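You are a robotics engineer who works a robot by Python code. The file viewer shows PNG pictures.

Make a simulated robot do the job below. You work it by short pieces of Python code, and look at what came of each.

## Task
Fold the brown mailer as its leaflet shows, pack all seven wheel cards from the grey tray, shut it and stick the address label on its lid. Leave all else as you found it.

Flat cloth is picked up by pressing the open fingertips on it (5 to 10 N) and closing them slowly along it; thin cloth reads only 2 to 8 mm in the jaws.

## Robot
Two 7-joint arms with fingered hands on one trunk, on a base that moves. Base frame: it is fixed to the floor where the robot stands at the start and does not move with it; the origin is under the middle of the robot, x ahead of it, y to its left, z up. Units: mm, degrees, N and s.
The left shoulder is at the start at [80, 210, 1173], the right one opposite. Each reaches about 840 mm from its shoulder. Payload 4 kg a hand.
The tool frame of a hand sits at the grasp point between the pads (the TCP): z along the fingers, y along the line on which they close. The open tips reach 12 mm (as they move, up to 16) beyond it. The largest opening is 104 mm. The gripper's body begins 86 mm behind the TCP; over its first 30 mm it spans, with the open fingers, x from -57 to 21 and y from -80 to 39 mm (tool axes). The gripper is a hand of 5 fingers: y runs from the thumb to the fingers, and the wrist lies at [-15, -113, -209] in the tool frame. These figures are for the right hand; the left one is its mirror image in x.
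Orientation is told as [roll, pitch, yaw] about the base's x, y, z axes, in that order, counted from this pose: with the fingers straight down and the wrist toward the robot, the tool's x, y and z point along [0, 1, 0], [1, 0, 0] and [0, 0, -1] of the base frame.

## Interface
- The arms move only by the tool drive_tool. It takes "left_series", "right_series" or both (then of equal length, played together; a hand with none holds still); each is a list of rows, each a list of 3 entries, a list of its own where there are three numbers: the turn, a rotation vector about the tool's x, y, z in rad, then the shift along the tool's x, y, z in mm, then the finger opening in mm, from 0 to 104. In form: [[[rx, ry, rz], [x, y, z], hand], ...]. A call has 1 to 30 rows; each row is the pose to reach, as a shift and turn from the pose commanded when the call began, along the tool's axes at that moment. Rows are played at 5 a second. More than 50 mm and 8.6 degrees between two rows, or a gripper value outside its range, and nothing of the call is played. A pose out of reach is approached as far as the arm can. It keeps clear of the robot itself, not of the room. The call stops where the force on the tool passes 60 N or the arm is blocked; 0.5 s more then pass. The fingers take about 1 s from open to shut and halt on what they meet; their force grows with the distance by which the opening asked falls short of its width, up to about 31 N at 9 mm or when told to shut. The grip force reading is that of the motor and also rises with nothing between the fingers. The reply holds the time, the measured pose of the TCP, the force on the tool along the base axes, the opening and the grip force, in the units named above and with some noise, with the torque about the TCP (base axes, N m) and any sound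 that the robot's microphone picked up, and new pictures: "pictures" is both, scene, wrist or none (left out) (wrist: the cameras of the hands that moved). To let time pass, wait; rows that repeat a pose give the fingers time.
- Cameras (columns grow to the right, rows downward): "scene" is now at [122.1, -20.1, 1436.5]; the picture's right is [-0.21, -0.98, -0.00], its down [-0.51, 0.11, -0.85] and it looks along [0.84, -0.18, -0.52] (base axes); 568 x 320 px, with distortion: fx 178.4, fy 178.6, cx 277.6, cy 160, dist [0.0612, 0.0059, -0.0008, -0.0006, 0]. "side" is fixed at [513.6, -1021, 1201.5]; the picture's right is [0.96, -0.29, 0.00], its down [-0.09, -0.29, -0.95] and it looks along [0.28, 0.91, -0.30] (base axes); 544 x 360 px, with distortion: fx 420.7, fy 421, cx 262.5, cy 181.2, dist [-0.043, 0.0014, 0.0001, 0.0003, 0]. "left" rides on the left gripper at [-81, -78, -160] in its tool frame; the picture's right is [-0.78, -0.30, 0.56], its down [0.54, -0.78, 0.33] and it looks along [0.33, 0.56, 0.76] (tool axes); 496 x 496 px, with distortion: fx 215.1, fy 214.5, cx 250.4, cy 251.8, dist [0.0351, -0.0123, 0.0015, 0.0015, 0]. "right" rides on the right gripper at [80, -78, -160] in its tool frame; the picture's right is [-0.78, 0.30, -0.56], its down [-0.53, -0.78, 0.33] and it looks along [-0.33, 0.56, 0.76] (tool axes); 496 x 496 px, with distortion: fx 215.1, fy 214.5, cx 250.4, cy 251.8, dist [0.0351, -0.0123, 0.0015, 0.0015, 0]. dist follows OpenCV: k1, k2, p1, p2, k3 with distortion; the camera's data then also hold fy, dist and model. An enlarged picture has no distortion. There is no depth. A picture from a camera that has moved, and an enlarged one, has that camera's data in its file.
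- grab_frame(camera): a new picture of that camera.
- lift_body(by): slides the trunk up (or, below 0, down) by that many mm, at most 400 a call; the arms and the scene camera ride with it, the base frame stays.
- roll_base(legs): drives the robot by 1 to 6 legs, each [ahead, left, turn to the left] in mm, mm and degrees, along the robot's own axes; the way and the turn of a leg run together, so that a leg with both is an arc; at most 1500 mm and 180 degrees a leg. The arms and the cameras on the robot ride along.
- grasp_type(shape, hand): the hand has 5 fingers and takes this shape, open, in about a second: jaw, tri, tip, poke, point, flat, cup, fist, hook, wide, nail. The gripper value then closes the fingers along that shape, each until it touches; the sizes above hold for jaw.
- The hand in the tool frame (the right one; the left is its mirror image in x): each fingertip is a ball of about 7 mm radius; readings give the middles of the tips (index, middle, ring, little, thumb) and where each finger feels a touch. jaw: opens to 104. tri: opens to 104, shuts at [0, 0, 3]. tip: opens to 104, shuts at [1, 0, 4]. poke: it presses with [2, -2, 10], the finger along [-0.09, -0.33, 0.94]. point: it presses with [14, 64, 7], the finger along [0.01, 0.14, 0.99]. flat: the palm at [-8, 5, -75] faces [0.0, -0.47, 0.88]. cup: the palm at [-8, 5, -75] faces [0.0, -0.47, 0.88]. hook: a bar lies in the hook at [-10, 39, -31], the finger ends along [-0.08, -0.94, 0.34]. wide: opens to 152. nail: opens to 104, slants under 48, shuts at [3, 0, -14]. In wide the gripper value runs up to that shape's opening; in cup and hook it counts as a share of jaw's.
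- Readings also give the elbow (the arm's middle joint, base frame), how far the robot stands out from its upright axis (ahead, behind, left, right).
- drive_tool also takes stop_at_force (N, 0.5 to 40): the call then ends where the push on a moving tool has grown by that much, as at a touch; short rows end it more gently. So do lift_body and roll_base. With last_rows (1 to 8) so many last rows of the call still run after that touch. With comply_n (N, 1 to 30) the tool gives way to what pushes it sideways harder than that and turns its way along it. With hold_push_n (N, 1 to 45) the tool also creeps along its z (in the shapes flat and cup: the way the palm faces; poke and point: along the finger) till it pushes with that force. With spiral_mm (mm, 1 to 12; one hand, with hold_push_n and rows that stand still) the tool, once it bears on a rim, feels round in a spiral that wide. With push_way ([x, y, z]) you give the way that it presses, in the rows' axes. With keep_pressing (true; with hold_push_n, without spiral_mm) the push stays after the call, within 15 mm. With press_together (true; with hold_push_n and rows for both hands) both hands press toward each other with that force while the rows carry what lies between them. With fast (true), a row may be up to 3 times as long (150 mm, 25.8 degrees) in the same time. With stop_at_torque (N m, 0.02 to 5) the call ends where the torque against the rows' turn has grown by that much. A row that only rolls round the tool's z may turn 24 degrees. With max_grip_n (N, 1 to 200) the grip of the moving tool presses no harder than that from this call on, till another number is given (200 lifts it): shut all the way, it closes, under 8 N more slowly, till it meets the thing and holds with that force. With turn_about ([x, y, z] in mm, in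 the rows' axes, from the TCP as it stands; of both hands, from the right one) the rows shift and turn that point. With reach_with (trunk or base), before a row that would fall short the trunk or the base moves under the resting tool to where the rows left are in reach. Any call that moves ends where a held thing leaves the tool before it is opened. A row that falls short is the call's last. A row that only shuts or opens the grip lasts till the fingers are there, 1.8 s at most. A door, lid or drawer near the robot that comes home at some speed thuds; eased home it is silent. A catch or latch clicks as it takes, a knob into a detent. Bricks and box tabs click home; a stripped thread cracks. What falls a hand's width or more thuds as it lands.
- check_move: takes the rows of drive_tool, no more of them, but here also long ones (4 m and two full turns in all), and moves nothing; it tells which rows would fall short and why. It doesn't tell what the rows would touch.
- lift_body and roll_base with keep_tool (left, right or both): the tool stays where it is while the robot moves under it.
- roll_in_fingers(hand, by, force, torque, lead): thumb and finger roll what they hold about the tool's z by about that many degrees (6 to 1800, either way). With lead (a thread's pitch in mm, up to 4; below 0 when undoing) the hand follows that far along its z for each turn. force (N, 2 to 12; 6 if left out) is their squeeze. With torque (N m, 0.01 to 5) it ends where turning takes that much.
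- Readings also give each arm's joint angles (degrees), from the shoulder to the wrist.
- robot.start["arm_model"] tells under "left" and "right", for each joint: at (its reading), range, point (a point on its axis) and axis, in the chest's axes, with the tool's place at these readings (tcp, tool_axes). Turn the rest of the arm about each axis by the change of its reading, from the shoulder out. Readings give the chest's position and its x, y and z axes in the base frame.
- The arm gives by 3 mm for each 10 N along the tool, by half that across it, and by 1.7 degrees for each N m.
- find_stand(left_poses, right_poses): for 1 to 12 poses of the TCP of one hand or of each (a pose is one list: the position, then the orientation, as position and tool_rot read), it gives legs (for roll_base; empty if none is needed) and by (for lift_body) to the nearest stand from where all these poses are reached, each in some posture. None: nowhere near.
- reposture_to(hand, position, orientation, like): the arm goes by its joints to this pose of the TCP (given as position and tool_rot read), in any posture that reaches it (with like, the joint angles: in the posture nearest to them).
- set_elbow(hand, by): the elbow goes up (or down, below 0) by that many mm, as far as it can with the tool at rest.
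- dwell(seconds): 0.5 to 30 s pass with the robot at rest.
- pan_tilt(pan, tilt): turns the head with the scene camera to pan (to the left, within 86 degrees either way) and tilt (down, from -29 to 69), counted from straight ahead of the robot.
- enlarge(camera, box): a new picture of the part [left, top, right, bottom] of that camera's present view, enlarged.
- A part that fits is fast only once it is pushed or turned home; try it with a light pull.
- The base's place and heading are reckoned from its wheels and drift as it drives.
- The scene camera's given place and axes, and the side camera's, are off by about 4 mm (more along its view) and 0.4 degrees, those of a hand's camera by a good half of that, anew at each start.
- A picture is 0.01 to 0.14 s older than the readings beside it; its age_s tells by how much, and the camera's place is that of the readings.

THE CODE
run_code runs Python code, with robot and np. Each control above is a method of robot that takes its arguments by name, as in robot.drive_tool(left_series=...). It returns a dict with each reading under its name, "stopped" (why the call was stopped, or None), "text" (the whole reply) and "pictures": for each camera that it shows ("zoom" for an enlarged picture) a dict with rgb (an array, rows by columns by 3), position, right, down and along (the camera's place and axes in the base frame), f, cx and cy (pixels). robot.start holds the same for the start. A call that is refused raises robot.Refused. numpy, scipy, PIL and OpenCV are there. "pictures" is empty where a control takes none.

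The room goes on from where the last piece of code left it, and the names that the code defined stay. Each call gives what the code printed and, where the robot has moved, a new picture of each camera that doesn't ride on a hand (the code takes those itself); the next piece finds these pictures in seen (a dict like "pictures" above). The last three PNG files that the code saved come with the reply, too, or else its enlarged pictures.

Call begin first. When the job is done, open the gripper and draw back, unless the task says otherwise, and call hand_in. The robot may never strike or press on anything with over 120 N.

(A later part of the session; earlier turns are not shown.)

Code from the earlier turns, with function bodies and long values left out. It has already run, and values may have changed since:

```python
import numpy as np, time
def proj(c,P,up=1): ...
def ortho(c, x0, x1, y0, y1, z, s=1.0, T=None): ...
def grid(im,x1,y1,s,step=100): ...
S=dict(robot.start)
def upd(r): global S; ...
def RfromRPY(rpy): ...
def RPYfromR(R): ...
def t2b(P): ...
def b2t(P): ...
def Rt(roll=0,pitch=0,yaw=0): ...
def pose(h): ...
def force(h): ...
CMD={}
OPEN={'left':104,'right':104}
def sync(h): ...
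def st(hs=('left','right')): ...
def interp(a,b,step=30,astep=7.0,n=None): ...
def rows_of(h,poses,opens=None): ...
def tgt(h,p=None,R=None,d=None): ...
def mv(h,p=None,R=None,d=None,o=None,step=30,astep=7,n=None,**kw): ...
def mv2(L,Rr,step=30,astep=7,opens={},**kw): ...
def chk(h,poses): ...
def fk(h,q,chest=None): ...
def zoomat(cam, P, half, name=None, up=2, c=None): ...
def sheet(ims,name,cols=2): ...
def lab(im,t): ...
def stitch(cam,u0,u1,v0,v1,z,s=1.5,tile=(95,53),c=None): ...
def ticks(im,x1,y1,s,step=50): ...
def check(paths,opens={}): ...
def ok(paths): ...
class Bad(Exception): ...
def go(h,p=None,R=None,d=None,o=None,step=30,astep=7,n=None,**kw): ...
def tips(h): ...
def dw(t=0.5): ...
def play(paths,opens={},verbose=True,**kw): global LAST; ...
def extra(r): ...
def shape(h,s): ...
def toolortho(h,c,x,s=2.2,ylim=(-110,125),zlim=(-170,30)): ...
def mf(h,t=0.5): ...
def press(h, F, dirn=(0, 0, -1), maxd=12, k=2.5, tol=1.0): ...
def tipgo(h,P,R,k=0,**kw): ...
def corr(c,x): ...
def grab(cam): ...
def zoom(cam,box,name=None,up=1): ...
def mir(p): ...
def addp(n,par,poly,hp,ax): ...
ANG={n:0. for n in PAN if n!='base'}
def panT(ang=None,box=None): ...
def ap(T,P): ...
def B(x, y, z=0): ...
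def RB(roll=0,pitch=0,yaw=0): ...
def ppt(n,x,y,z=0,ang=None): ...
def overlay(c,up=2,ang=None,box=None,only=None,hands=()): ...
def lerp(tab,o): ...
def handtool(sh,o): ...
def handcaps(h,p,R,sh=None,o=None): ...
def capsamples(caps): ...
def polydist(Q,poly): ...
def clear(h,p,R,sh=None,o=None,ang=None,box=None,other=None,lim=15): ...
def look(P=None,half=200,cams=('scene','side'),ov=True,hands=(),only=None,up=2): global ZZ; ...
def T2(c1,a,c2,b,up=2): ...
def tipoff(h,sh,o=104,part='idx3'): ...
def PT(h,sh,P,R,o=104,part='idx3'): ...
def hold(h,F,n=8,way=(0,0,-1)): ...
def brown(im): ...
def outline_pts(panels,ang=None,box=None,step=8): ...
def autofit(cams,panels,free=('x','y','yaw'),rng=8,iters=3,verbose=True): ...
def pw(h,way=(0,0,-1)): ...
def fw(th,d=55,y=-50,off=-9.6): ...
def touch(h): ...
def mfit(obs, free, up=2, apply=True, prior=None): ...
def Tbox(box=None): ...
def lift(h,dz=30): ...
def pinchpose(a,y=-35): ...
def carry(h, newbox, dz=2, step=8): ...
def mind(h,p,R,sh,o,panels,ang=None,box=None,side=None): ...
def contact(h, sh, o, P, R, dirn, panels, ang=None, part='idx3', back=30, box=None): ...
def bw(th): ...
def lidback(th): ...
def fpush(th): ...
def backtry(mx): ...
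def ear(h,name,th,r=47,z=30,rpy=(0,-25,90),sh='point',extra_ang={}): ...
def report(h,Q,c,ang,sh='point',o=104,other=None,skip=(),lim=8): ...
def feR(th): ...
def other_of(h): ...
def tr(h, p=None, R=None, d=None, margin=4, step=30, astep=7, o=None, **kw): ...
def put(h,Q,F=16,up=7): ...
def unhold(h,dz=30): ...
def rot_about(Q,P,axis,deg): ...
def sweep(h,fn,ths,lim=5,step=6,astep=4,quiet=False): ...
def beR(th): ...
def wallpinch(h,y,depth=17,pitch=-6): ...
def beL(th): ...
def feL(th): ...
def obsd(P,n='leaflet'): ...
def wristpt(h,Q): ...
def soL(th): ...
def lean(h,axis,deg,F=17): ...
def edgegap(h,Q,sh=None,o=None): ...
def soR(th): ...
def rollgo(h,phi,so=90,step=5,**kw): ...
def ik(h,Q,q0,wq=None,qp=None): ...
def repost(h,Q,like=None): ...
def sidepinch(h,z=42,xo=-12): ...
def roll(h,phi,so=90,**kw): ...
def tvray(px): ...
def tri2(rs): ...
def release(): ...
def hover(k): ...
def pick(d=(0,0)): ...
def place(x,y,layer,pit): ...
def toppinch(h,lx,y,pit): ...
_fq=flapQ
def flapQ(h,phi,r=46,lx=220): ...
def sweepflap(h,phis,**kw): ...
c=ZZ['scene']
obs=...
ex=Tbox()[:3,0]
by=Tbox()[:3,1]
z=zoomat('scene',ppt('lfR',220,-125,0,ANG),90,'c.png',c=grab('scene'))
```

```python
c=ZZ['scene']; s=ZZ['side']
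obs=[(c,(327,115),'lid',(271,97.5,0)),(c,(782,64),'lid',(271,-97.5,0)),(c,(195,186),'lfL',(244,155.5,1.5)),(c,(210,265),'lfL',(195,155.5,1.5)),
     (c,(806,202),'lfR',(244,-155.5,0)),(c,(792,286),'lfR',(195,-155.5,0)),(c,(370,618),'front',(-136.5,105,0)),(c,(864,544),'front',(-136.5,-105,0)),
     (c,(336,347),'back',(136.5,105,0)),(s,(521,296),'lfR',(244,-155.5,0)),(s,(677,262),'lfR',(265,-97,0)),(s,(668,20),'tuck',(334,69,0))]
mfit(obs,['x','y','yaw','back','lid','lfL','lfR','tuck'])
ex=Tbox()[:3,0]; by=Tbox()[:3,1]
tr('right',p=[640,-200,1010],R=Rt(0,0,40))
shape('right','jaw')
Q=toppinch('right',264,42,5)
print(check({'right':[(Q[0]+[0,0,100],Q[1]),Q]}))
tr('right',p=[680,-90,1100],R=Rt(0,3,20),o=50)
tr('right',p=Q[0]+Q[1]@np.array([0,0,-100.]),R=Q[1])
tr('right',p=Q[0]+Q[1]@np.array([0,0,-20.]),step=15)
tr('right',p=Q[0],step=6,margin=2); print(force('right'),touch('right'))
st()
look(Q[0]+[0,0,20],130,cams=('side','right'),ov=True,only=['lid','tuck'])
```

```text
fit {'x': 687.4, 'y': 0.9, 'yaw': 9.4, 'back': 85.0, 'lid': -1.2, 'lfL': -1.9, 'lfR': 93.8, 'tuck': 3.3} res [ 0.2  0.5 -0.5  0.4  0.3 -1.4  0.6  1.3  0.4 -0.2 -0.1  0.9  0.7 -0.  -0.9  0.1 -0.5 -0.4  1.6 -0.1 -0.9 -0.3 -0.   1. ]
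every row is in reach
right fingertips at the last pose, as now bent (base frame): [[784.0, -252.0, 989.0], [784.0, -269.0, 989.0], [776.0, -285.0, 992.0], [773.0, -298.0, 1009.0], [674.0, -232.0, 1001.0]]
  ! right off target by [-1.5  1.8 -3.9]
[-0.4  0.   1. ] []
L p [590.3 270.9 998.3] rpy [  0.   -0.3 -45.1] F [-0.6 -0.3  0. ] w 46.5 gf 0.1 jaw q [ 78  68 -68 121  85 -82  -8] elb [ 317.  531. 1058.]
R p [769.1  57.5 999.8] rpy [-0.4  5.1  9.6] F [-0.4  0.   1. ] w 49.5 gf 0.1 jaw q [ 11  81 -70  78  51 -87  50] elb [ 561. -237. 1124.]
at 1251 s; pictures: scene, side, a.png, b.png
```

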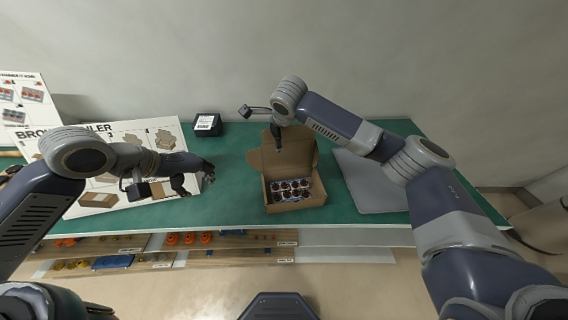

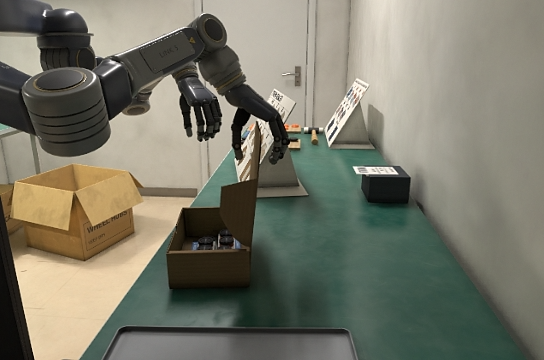

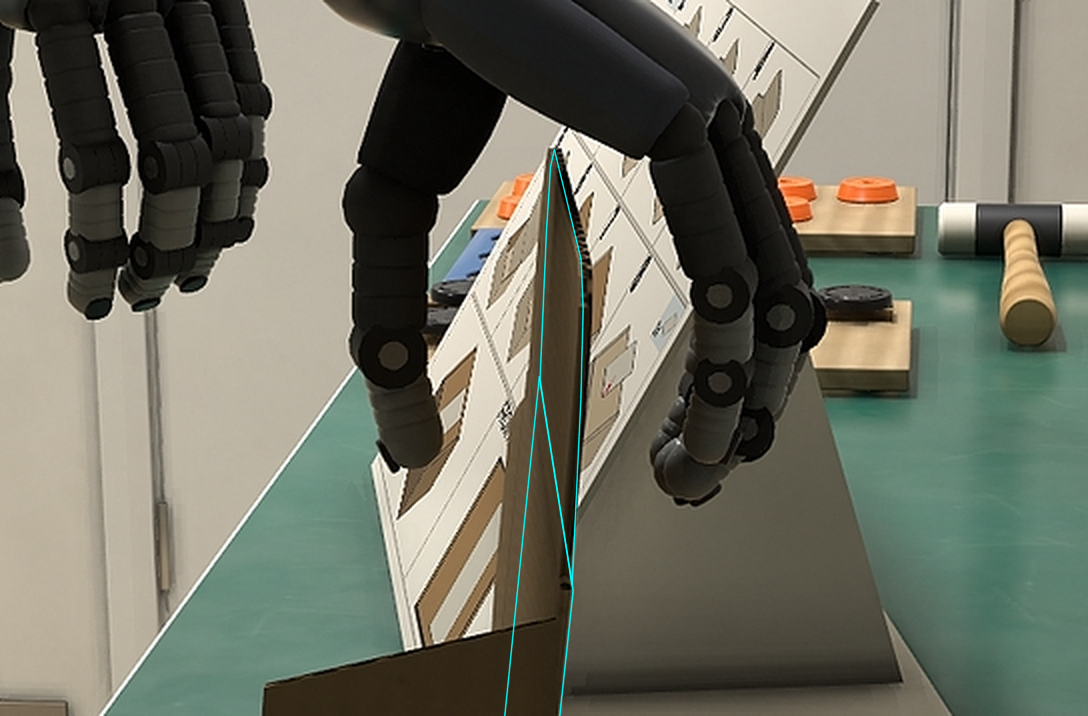

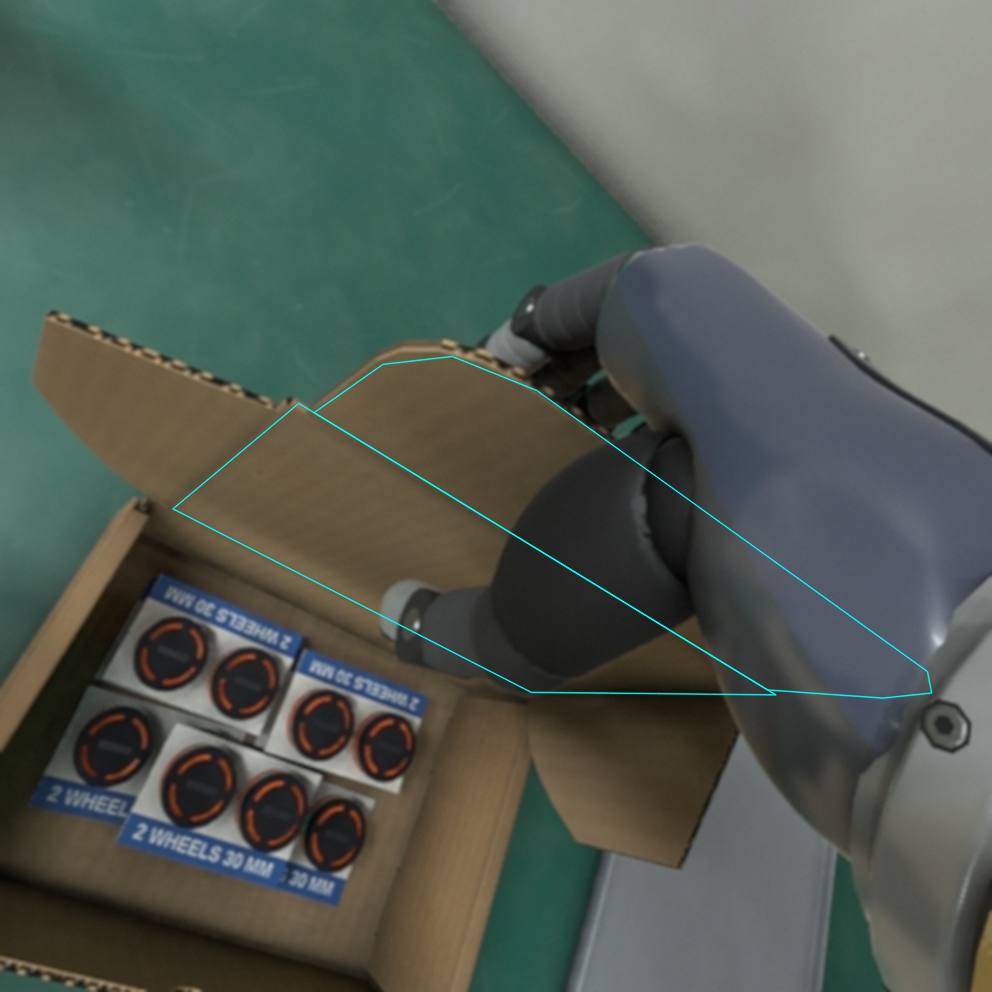

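```python
play({'right':[CMD['right']]*9},{'right':[40,30,22,16,11,7,3,0,0]},max_grip_n=30)
print(S['right_gripper_width'],S['right_finger_force'],force('right'),touch('right'),np.array(S['right_fingertips']).round(1).tolist())
shape('left','point'); OPEN['left']=0
oc=other_of('left')
for phi in (0,15,30,50,70,90,110,125,140):
    q,a=flapQ('left',phi)
    print(phi,q[0],wristpt('left',q),clear('left',*q,'point',0,ang=a,other=oc,lim=30)[:0],[x for x in clear('left',*q,'point',0,ang=a,other=oc,lim=45) if x[1] in('leaflet',) or x[1].startswith('other')],obsd(wristpt('left',q)))
look(B(30,0,120),250,cams=('scene','side'),ov=True,only=['lid','tuck','lfR','lfL','front'])
```

```text
7.2 30.2 [-0.2 -0.6 -0.8] ['idx', 'mid', 'ring', 'thumb'] [[2.7, 10.0, 2.7], [-10.7, 10.1, 2.8], [-27.9, 9.2, 0.0], [-42.2, 8.6, -12.4], [0.9, -1.5, 0.7]]
0 [694.8 173.2 936.7] [629.6 400.3 965.5] [] [(59.3, 'leaflet', 'wrist')] [118.7]
15 [681.3 165.4 938. ] [592.7 384.5 966.8] [] [] [153.7]
30 [669.4 155.4 939.3] [561.5 365.7 968.1] [] [] [184.5]
50 [656.7 137.7 940.8] [524.5 333.6 969.6] [] [] [222.8]
70 [648.9 118.4 942. ] [500.1 302.  970.8] [] [] [251.1]
90 [646.7  97.1 942.6] [482.5 267.  971.4] [] [] [277.]
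110 [651.4  73.5 942.6] [467.2 221.5 971.4] [] [(61.6, 'other:th3', 'idx3')] [308.3]
125 [659.1  57.1 942.2] [461.8 187.1 971. ] [] [(53.2, 'other:th3', 'idx3')] [329.8]
140 [669.9  42.7 941.5] [461.2 153.6 970.3] [] [(45.0, 'other:th3', 'idx3')] [349.5]
at 1257 s; pictures: scene, side, a.png, b.png
```

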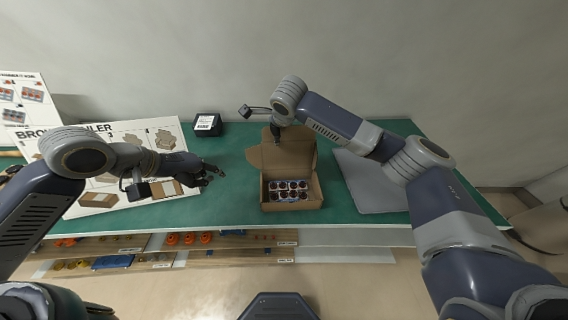

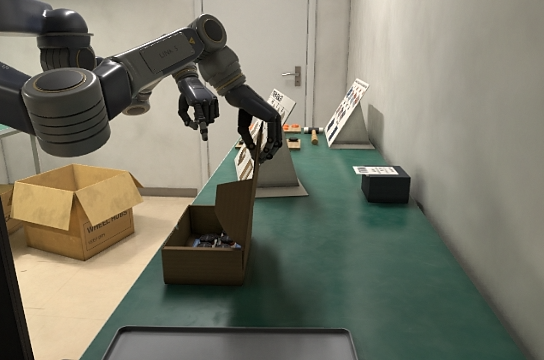

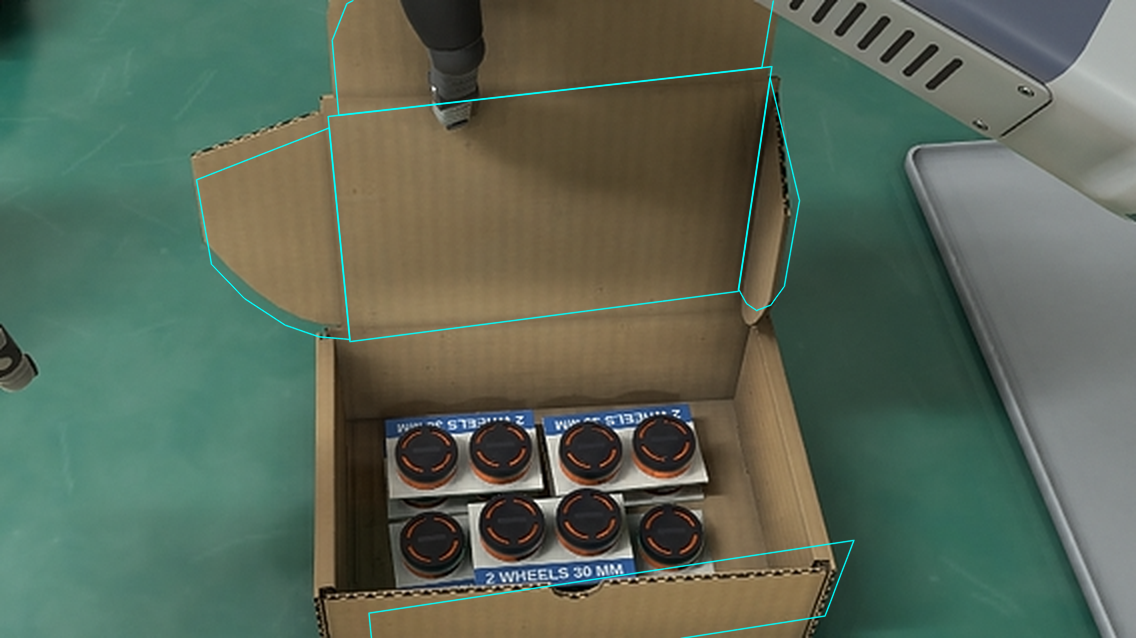

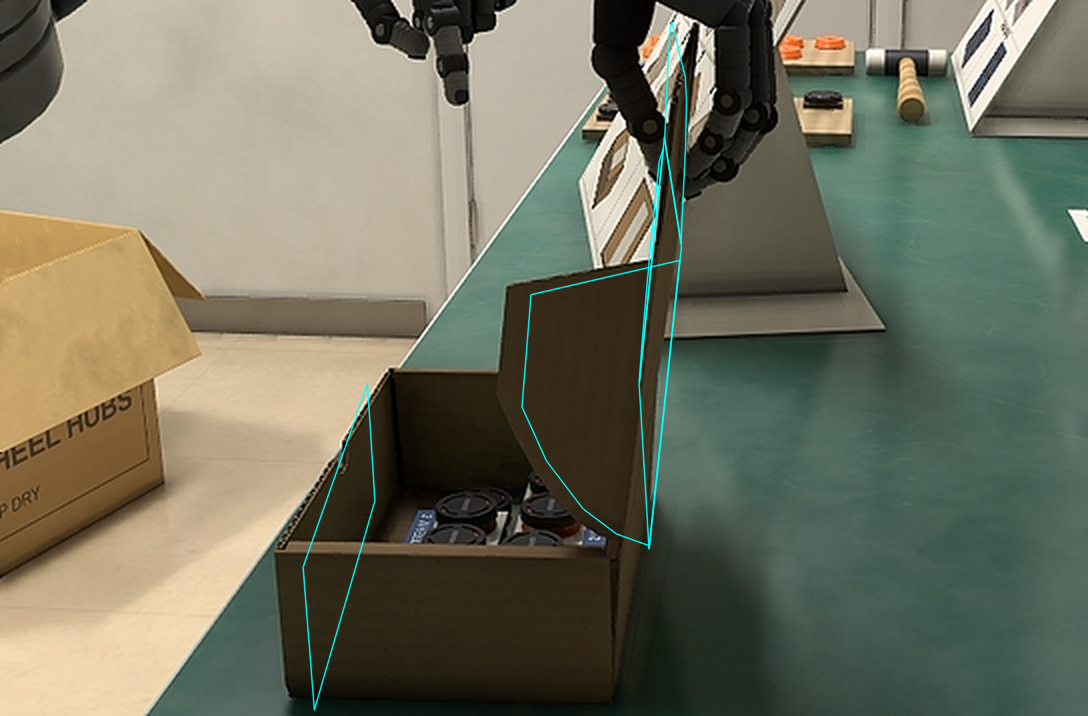

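```python
c=ZZ['scene']; s=ZZ['side']
obs=[(c,(321,98),'lid',(271,97.5,0)),(c,(777,77),'lid',(271,-97.5,0)),(c,(192,156),'lfL',(244,155.5,1.5)),(c,(204,242),'lfL',(195,155.5,1.5)),
     (c,(786,213),'lfR',(244,-155.5,0)),(c,(325,597),'front',(-136.5,105,0)),(c,(826,565),'front',(-136.5,-105,0)),
     (c,(325,331),'back',(136.5,105,0)),(s,(508,286),'lfR',(244,-155.5,0)),(s,(497,397),'lfR',(195,-155.5,0)),(s,(276,550),'soR',(-70.5,-177,-1.5)),(s,(612,557),'soR',(70.5,-177,-1.5)),(s,(695,25),'tuck',(334,69,0))]
mfit(obs,['x','y','yaw','back','lid','lfL','lfR','tuck'])
ex=Tbox()[:3,0]; by=Tbox()[:3,1]
def flapQ(h,phi,r=46,lx=220): return _fq(h,phi,r,lx,az=np.interp(phi,[-10,0,15,50,90,140],[112,112,108,98,90,76]))
q,a=flapQ('left',0)
for d in ([0,45,0],[14,40,0],[10,0,0]): print(obsd(wristpt('left',(q[0]+d,q[1]))))
print(check({'left':[(q[0]+[-40,45,20],q[1])]+[flapQ('left',p)[0] for p in (0,30,60,90,120,140)]}))
tr('left',p=q[0]+[-50,50,20],R=q[1])
tr('left',p=q[0]+[0,35,0],step=15)
tr('left',p=q[0]+[12,30,0],step=10,margin=2)
tr('left',p=q[0]+10*ex,step=10,margin=2)
st()
sweepflap('left',(0,15,30,45,60))
look(B(30,30,110),240,cams=('scene','side'),ov=True,only=['lid','tuck','lfL','front'])
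```

```text
fit {'x': 685.2, 'y': 10.5, 'yaw': 3.8, 'back': 86.4, 'lid': -4.2, 'lfL': -2.4, 'lfR': 94.3, 'tuck': 1.8} res [ 0.3  0.7 -0.3  1.   0.1 -0.   0.9  0.2  0.7  0.6  1.  -0.1 -1.2  0.8  0.3  0.2  1.  -0.3  0.7 -0.6  0.8 -0.6 -0.4 -1.1  0.1 -0.9]
[75.1]
[64.2]
[75.3]
every row is in reach
left fingertips at the last pose, as now bent (base frame): [[709.0, -208.0, 956.0], [638.0, -148.0, 944.0], [637.0, -139.0, 930.0], [637.0, -132.0, 919.0], [678.0, -180.0, 966.0]]
CLEAR [716.4 213.5 936.3] [(13.6, 'leaflet', 'wrist')]
Traceback (most recent call last):
  File "code139", line 13, in <module>
    tr('left',p=q[0]+[12,30,0],step=10,margin=2)
    ~~^^^^^^^^^^^^^^^^^^^^^^^^^^^^^^^^^^^^^^^^^^
  File "code61", line 10, in tr
    if c: print('CLEAR',q[0],c[:4]); raise Bad('clearance')
                                     ^^^^^^^^^^^^^^^^^^^^^^
Bad: clearance
at 1261 s; pictures: scene, side
```

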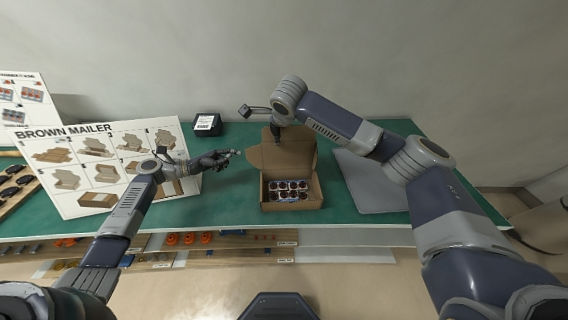

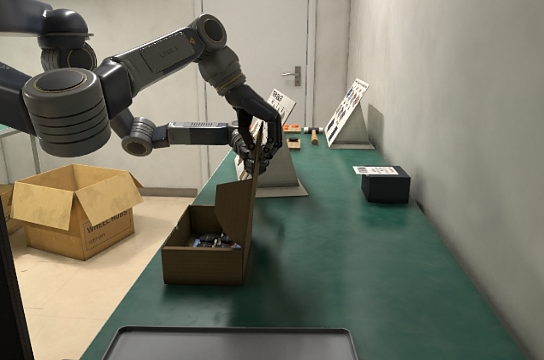

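```python
def flapQ(h,phi,r=46,lx=220): return _fq(h,phi,r,lx,az=np.interp(phi,[-10,0,15,50,90,140],[99,99,99,96,90,76]))
q,a=flapQ('left',0)
for d in ([0,35,0],[14,30,0],[10,0,0]): print(obsd(wristpt('left',(q[0]+d,q[1]))))
tr('left',p=q[0]+[0,35,0],R=q[1],step=15)
tr('left',p=q[0]+[13,30,0],step=10,margin=2)
tr('left',p=q[0]+11*ex,step=10,margin=2)
st()
sweepflap('left',(0,15,30,45,60))
look(B(30,30,110),240,cams=('scene','side'),ov=True,only=['lid','tuck','lfL','front'])
```

```text
[129.1]
[118.2]
[127.3]
L p [718.1 168.  935.7] rpy [-78.    0.   -5.1] F [0.6 0.2 0.5] w 0.3 gf 0.1 point q [ 66  34 -70  83 106 -55   5] elb [325. 414. 923.]
R p [ 769.7   56.4 1000.6] rpy [-0.4  5.   9.5] F [0.2 0.2 1.3] w 6.8 gf 30.0 jaw q [ 11  82 -70  78  51 -88  50] elb [ 562. -236. 1126.]
0 [-0.6  1.   0.4] [] | holder [ 1.2 -0.6  1.8] [10.1  8.9 -1.5]
15 [ 0.7 -0.5 -1.1] ['idx'] | holder [-0.9  0.3  0.7] [ 9.8  9.2 -1.5]
30 [ 1.8 -0.2  0.2] ['idx'] | holder [-1.4  0.3 -0.1] [ 9.8  8.3 -2.9]
45 [ 1.6  1.2 -1.1] ['idx'] | holder [-1.5 -1.8  0.3] [ 7.5 10.1 -2.9]
60 [ 0.6  2.5 -0.6] ['idx'] | holder [-1.3 -2.7  0.2] [ 7.5 10.1 -2.9]
at 1269 s; pictures: scene, side, a.png, b.png
```

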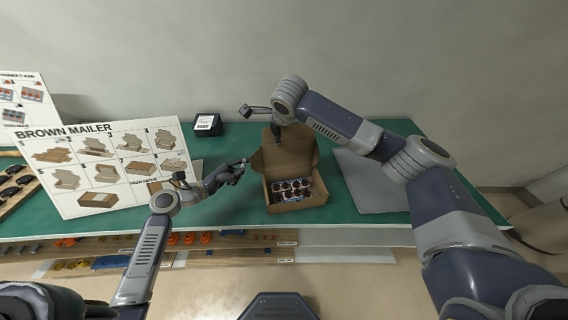

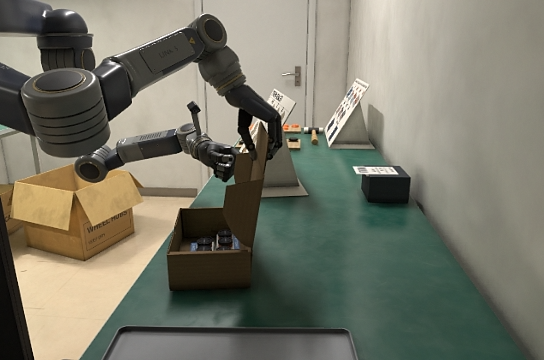

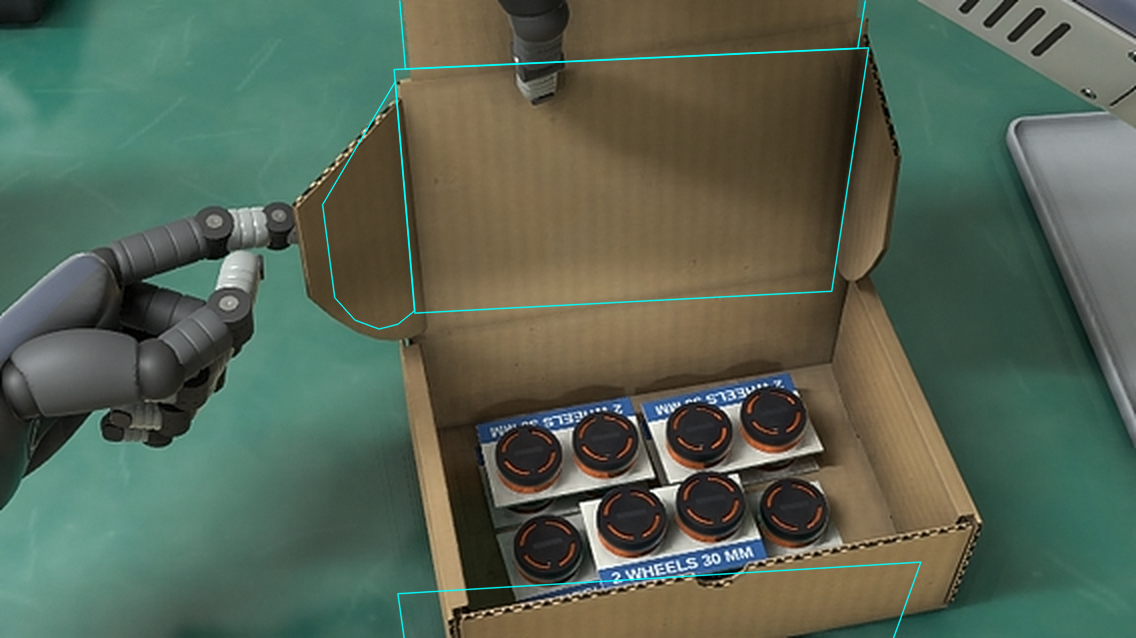

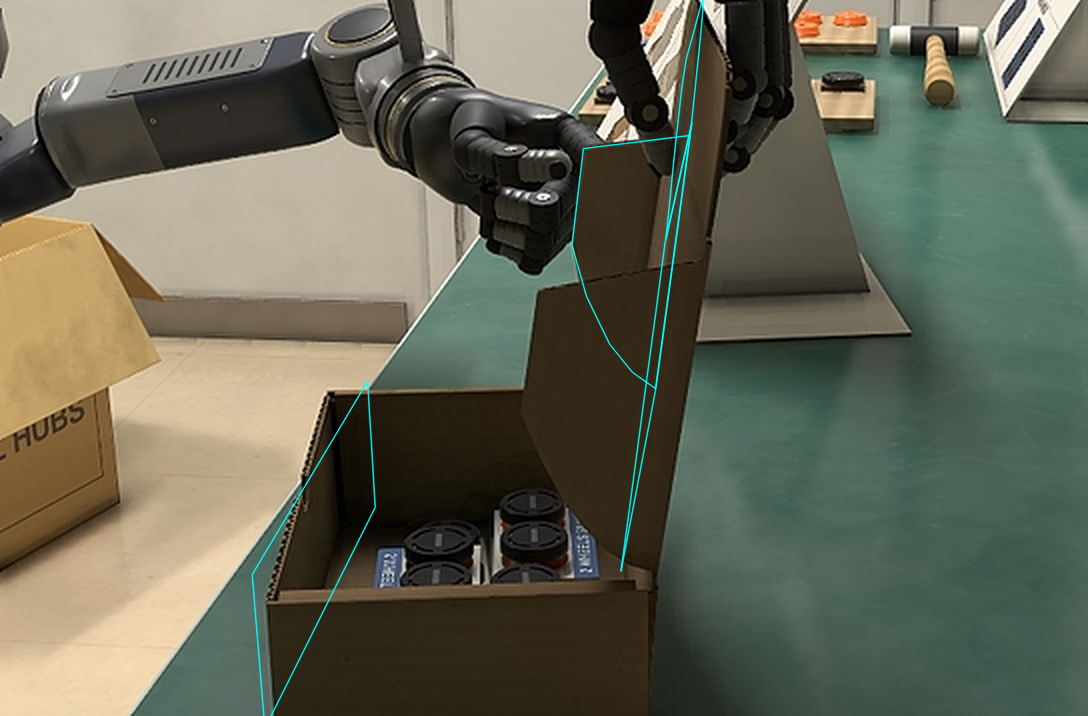

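```python
c=ZZ['scene']; s=ZZ['side']
obs=[(c,(398,81),'lid',(271,97.5,0)),(c,(867,24),'lid',(271,-97.5,0)),(c,(297,205),'lfL',(244,155.5,0)),(c,(309,297),'lfL',(195,155.5,0)),
     (c,(897,156),'lfR',(244,-155.5,0)),(c,(459,615),'front',(-136.5,105,0)),(c,(968,520),'front',(-136.5,-105,0)),
     (s,(539,291),'lfR',(244,-155.5,0)),(s,(522,411),'lfR',(195,-155.5,0)),(s,(267,601),'soR',(-70.5,-177,-1.5)),(s,(650,590),'soR',(70.5,-177,-1.5)),(s,(581,148),'lfL',(244,155.5,0))]
mfit(obs,['x','y','yaw','back','lid','lfL','lfR'])
ex=Tbox()[:3,0]; by=Tbox()[:3,1]
print(tips('left')[0], np.linalg.inv(panT()['lfL'])@np.r_[tips('left')[0],1])
def flapQ(h,phi,r=46,lx=220): return _fq(h,phi,r,lx,az=np.interp(phi,[-10,0,15,50,90,140],[99,99,99,92,86,74]))
sweepflap('left',(52,64,77,90,102,114),r=44)
look(B(30,30,110),240,cams=('scene','right'),ov=True,only=['lid','tuck','lfL','front'])
```

```text
fit {'x': 687.9, 'y': -4.0, 'yaw': 11.3, 'back': 86.8, 'lid': -6.2, 'lfL': 36.1, 'lfR': 95.1} res [ 0.6  1.3 -0.5 -1.   0.1  0.7  1.6  1.8 -0.1  0.7  0.4  0.1 -0.8  1.6  0.  -0.4 -0.2  0.8  1.6  0.5 -0.3 -1.3  2.8 -0.7]
[725.4 142.3 954.3] [219.4 141.1  -6.3   1. ]
52 [ 0.9  2.5 -0.9] ['idx'] | holder [-1.4 -2.6 -0.4] [ 7.5 10.1 -2.9]
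64 [ 0.3  2.4 -1. ] ['idx'] | holder [-1.  -2.   0.8] [ 7.5 10.1 -2.9]
77 [1.2 1.2 0.1] ['idx'] | holder [-1.3 -2.4  0.4] [ 7.5 10.1 -2.9]
90 [ 1.4  2.4 -0.4] ['idx'] | holder [-0.7 -2.5  0.6] [ 7.5 10.1 -2.9]
102 [-0.1  2.  -0.4] ['idx'] | holder [-0.6 -2.4  1.7] [ 7.5 10.1 -2.9]
114 [-0.2  1.8 -0.3] ['idx'] | holder [ 0.8 -2.9  0.7] [ 7.5 10.1 -2.9]
at 1275 s; pictures: scene, side, a.png, b.png
```

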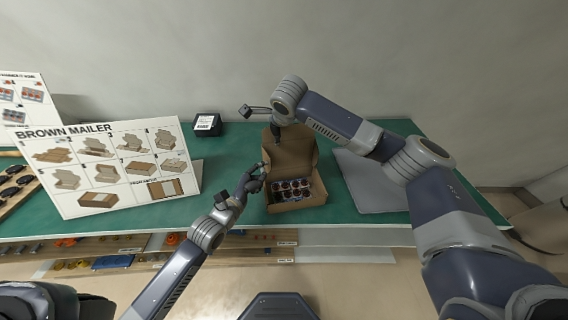

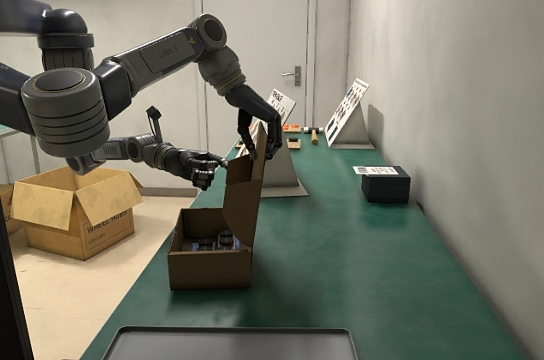

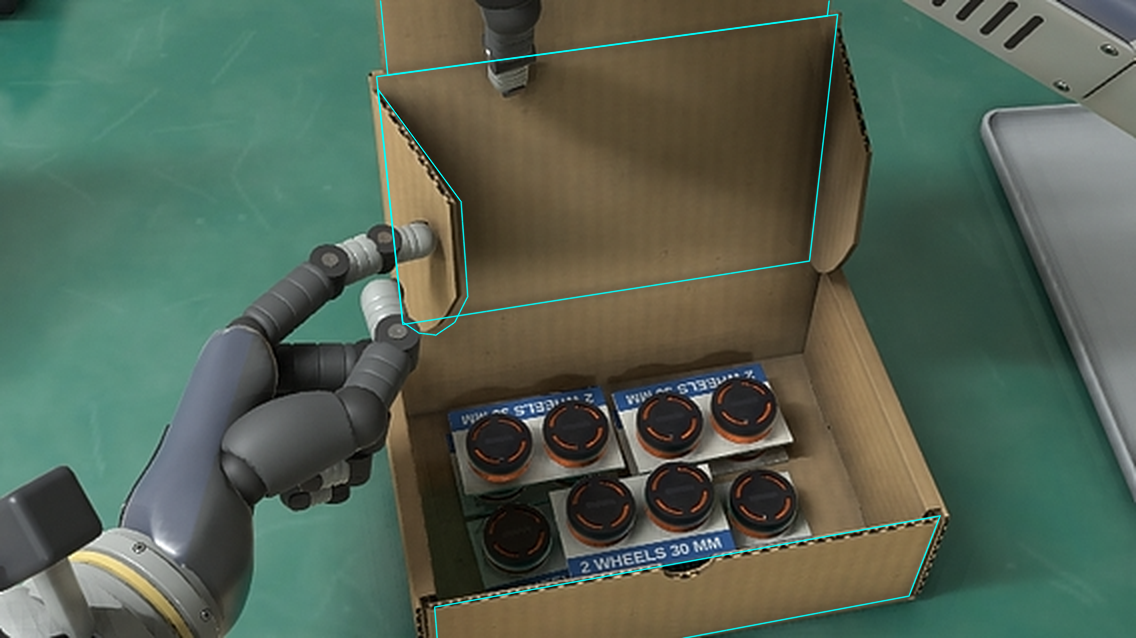

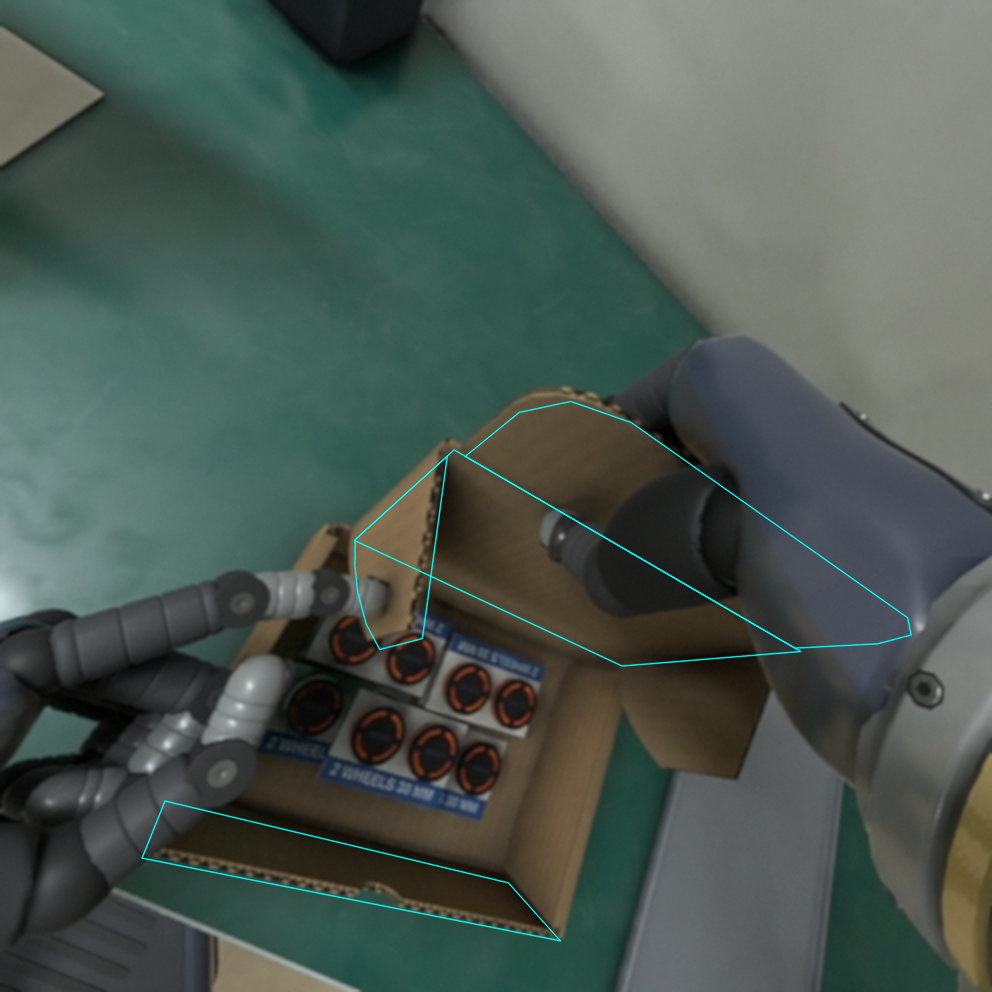

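```python
sweepflap('left',(126,138),r=42)
look(B(30,30,110),240,cams=('scene','right'),ov=True,only=['lid','tuck','lfL','front'])
```

```text
126 [-1.6  1.6  0.2] ['idx'] | holder [ 0.2 -2.6  0.7] [ 7.5  9.5 -2.7]
138 [-1.5  2.4 -0.5] ['idx'] | holder [ 1.2 -2.4  0.6] [ 7.5  9.5 -2.7]
at 1277 s; pictures: scene, side, a.png, b.png
```

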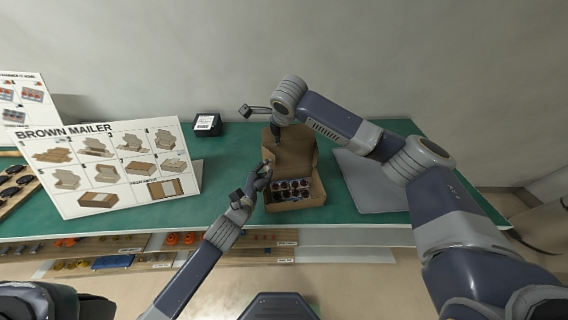

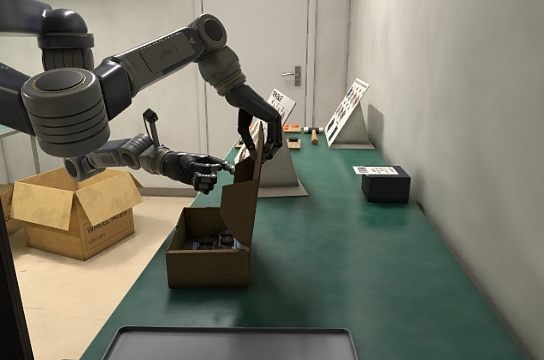

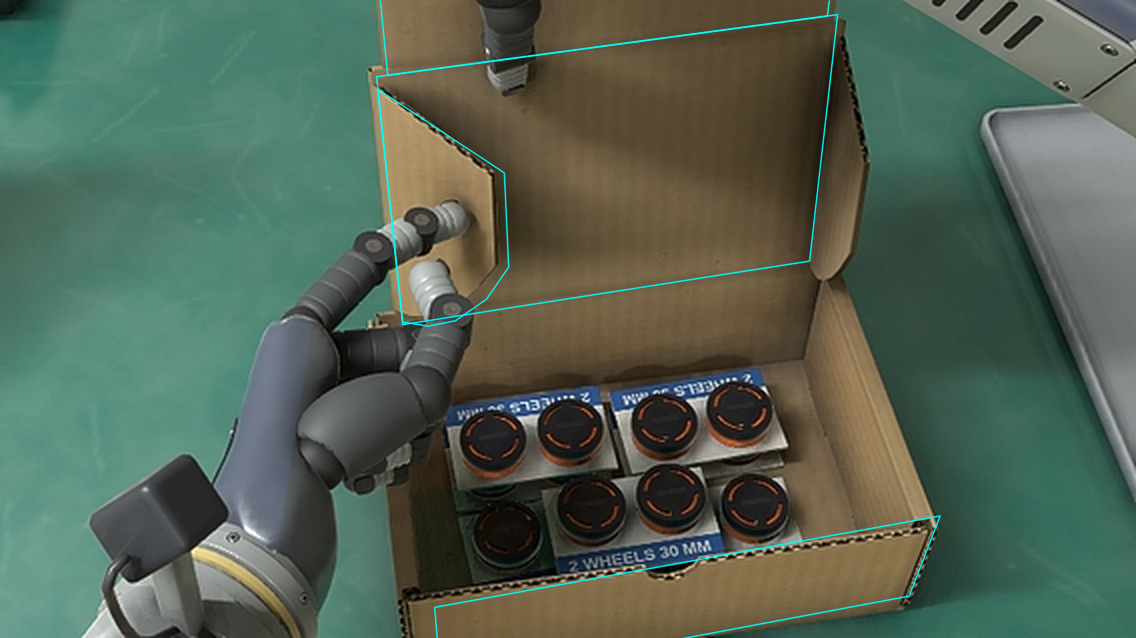

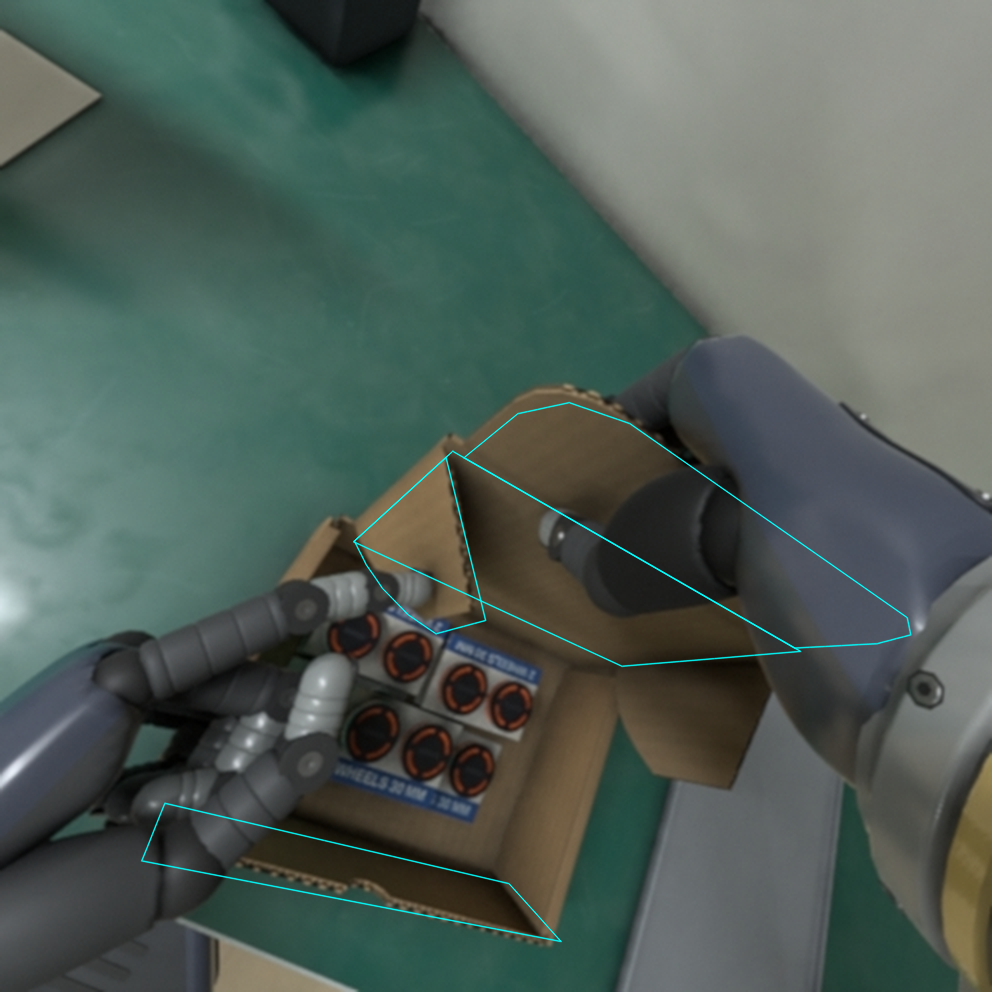

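```python
sweepflap('left',(141,130,118,106,94,82),r=42)
go('left',d=25*by-8*ex)
ANG['lfL']=95
look(B(30,0,120),250,cams=('scene','right'),ov=False)
```

```text
141 [-1.8  0.6 -0.6] ['idx'] | holder [ 1.8 -2.8  1. ] [ 7.5  8.3 -2.7]
130 [-1.1  0.8  0.6] ['idx'] | holder [ 1.  -0.9  1. ] [ 7.5  8.5 -2.7]
118 [-1.1  0.4  0. ] ['idx'] | holder [ 1.1 -1.4 -0.6] [ 7.5  8.5 -2.7]
106 [-1.   0.  -0.3] [] | holder [-0.  -1.   0.7] [ 7.5  8.4 -2.7]
94 [-0.3 -0.2  0.1] [] | holder [0.  0.2 1. ] [ 7.5  8.4 -2.7]
82 [-0.7 -0.1  0.7] [] | holder [ 0.5 -0.8  1. ] [ 7.5  8.4 -2.7]
at 1284 s; pictures: scene, side, a.png, b.png
```

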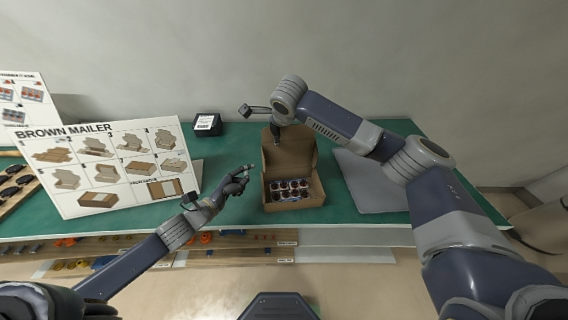

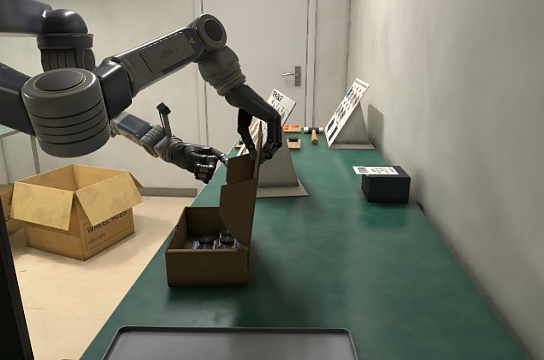

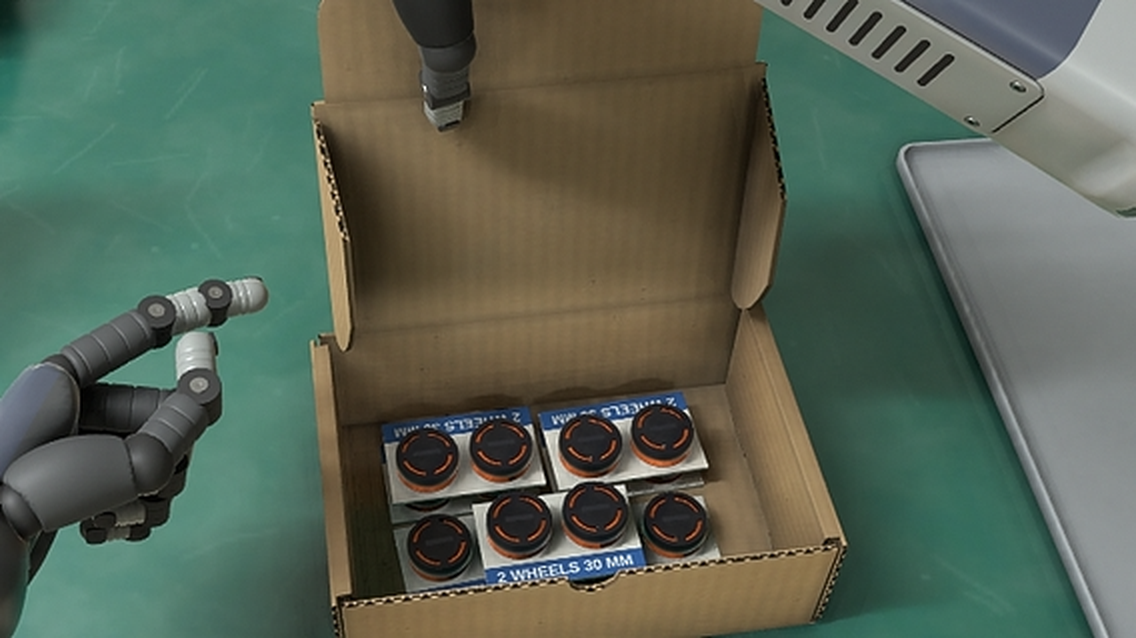

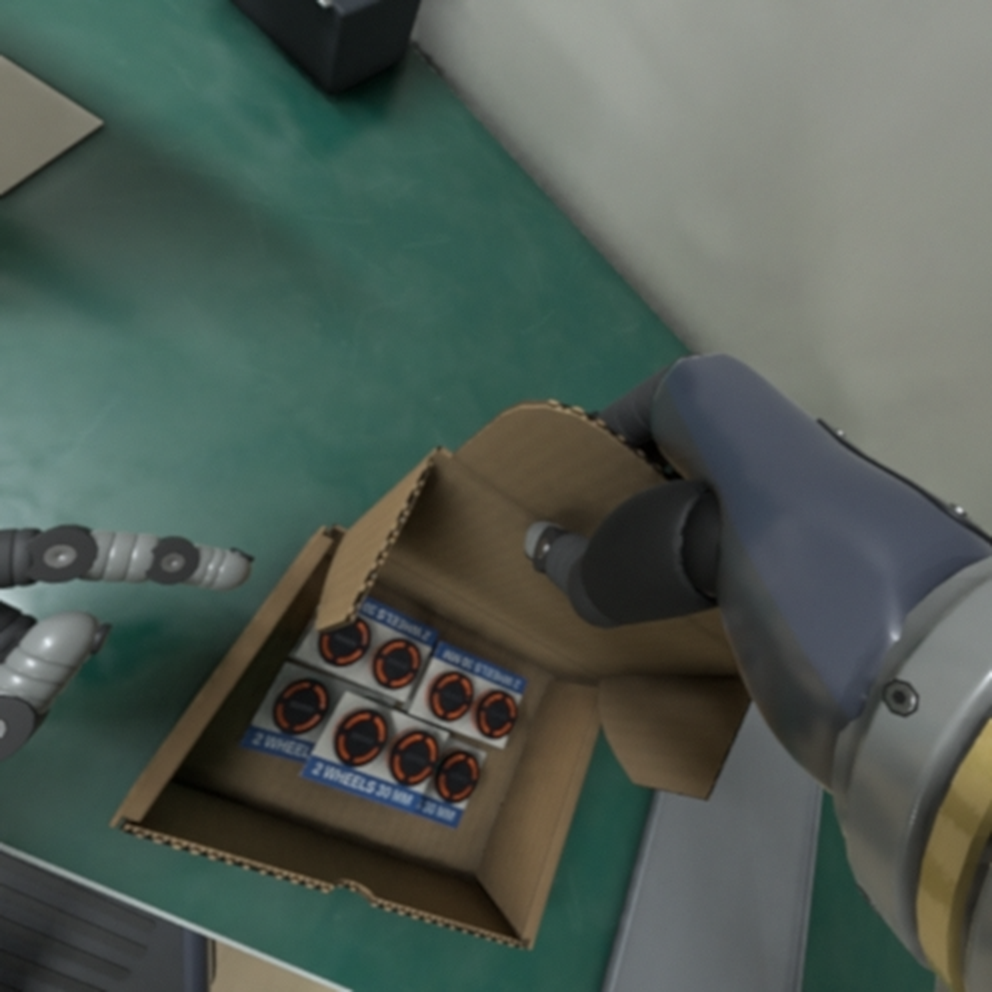

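```python
c=ZZ['scene']
obs=[(c,(314,104),'lid',(271,97.5,0)),(c,(764,63),'lid',(271,-97.5,0)),(c,(346,235),'lfL',(244,155.5,0)),(c,(350,322),'lfL',(195,155.5,0)),
     (c,(784,200),'lfR',(244,-155.5,0)),(c,(342,604),'front',(-136.5,105,0)),(c,(836,545),'front',(-136.5,-105,0)),(c,(322,337),'back',(136.5,105,0))]
mfit(obs,['x','y','yaw','back','lid','lfL','lfR'])
ex=Tbox()[:3,0]; by=Tbox()[:3,1]
Tl=np.linalg.inv(panT()['lid']); print([ (Tl@np.r_[t,1])[:3].round(1).tolist() for t in tips('right')])
def forkQ(pit,y=30,lx=263,o=8):
    R=RB(0,pit,0); return PT('right','jaw',ppt('lid',lx,y,9.2,ANG),R,o,'th3')
for pit in (5,-10,-25,-40,-55,-70,-80):
    Q=forkQ(pit); res=None
    for t in range(0,100):
        a=dict(ANG,tuck=t); cl=[x for x in clear('right',*Q,'jaw',8,ang=a,lim=3) if x[1]=='tuck' and not x[2].startswith('th')]
        if not cl or cl[0][0]>0: res=(t,cl[:2]); break
    print(pit,res,wristpt('right',Q),[x for x in clear('right',*Q,'jaw',8,ang=a,other=other_of('right'),lim=12) if x[1]!='tuck'][:5])
print(check({'right':[forkQ(p) for p in (5,-10,-25,-40,-55,-70,-80)]}))
```

```text
fit {'x': 687.5, 'y': 4.4, 'yaw': 7.2, 'back': 86.1, 'lid': -4.5, 'lfL': 95.8, 'lfR': 94.7} res [ 0.3 -1.   0.2  0.3 -0.5  0.7  0.9  1.7 -0.1 -1.6  0.6 -0.6 -1.   0.9 -0.4 -0.4]
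[[263.7, 48.7, -2.6], [265.1, 31.9, -5.1], [266.3, 16.3, -4.7], [280.4, 0.2, -5.3], [265.0, 43.4, 7.5]]
5 (0, []) [ 685.4   19.3 1215.7] [(0.2, 'lid', 'th3'), (3.2, 'lid', 'idx3'), (3.7, 'lid', 'mid3'), (4.5, 'lid', 'ring3'), (8.3, 'lid', 'lit3')]
-10 (11, [(0.2, 'tuck', 'lit1'), (2.7, 'tuck', 'idx3')]) [ 631.7   12.5 1186.6] [(0.2, 'lid', 'th3'), (2.4, 'lid', 'idx3'), (2.8, 'lid', 'ring3'), (2.9, 'lid', 'mid3'), (8.0, 'lid', 'idx2')]
-25 (27, [(0.6, 'tuck', 'lit1'), (0.7, 'tuck', 'idx3')]) [ 587.3    6.9 1144.6] [(0.2, 'lid', 'th3'), (0.7, 'lid', 'idx3'), (1.2, 'lid', 'mid3'), (2.2, 'lid', 'ring3'), (9.2, 'lid', 'idx2')]
-40 (42, [(0.2, 'tuck', 'idx3'), (0.6, 'tuck', 'mid3')]) [ 555.2    2.9 1092.4] [(0.2, 'lid', 'th3'), (1.2, 'lid', 'idx3'), (1.5, 'lid', 'mid3'), (3.7, 'lid', 'ring3'), (11.6, 'lid', 'idx2')]
-55 (55, [(0.1, 'tuck', 'lit1'), (0.5, 'tuck', 'idx3')]) [ 537.6    0.6 1033.6] [(0.2, 'lid', 'th3'), (3.5, 'lid', 'idx3'), (3.7, 'lid', 'mid3'), (6.2, 'lid', 'ring3')]
-70 (69, [(0.7, 'tuck', 'lit1'), (1.5, 'tuck', 'idx3')]) [535.7   0.4 972.2] [(0.2, 'lid', 'th3'), (5.8, 'lid', 'idx3'), (6.0, 'lid', 'mid3'), (8.5, 'lid', 'ring3')]
-80 (77, [(0.4, 'tuck', 'lit1'), (2.3, 'tuck', 'idx3')]) [543.2   1.3 931.9] [(0.2, 'lid', 'th3'), (7.5, 'lid', 'idx3'), (7.7, 'lid', 'mid3'), (10.4, 'lid', 'ring3')]
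every row is in reach
right fingertips at the last pose, as now bent (base frame): [[728.0, -252.0, 1014.0], [723.0, -268.0, 1016.0], [716.0, -283.0, 1015.0], [700.0, -294.0, 1018.0], [723.0, -255.0, 1004.0]]
at 1284 s; pictures: scene, side
```

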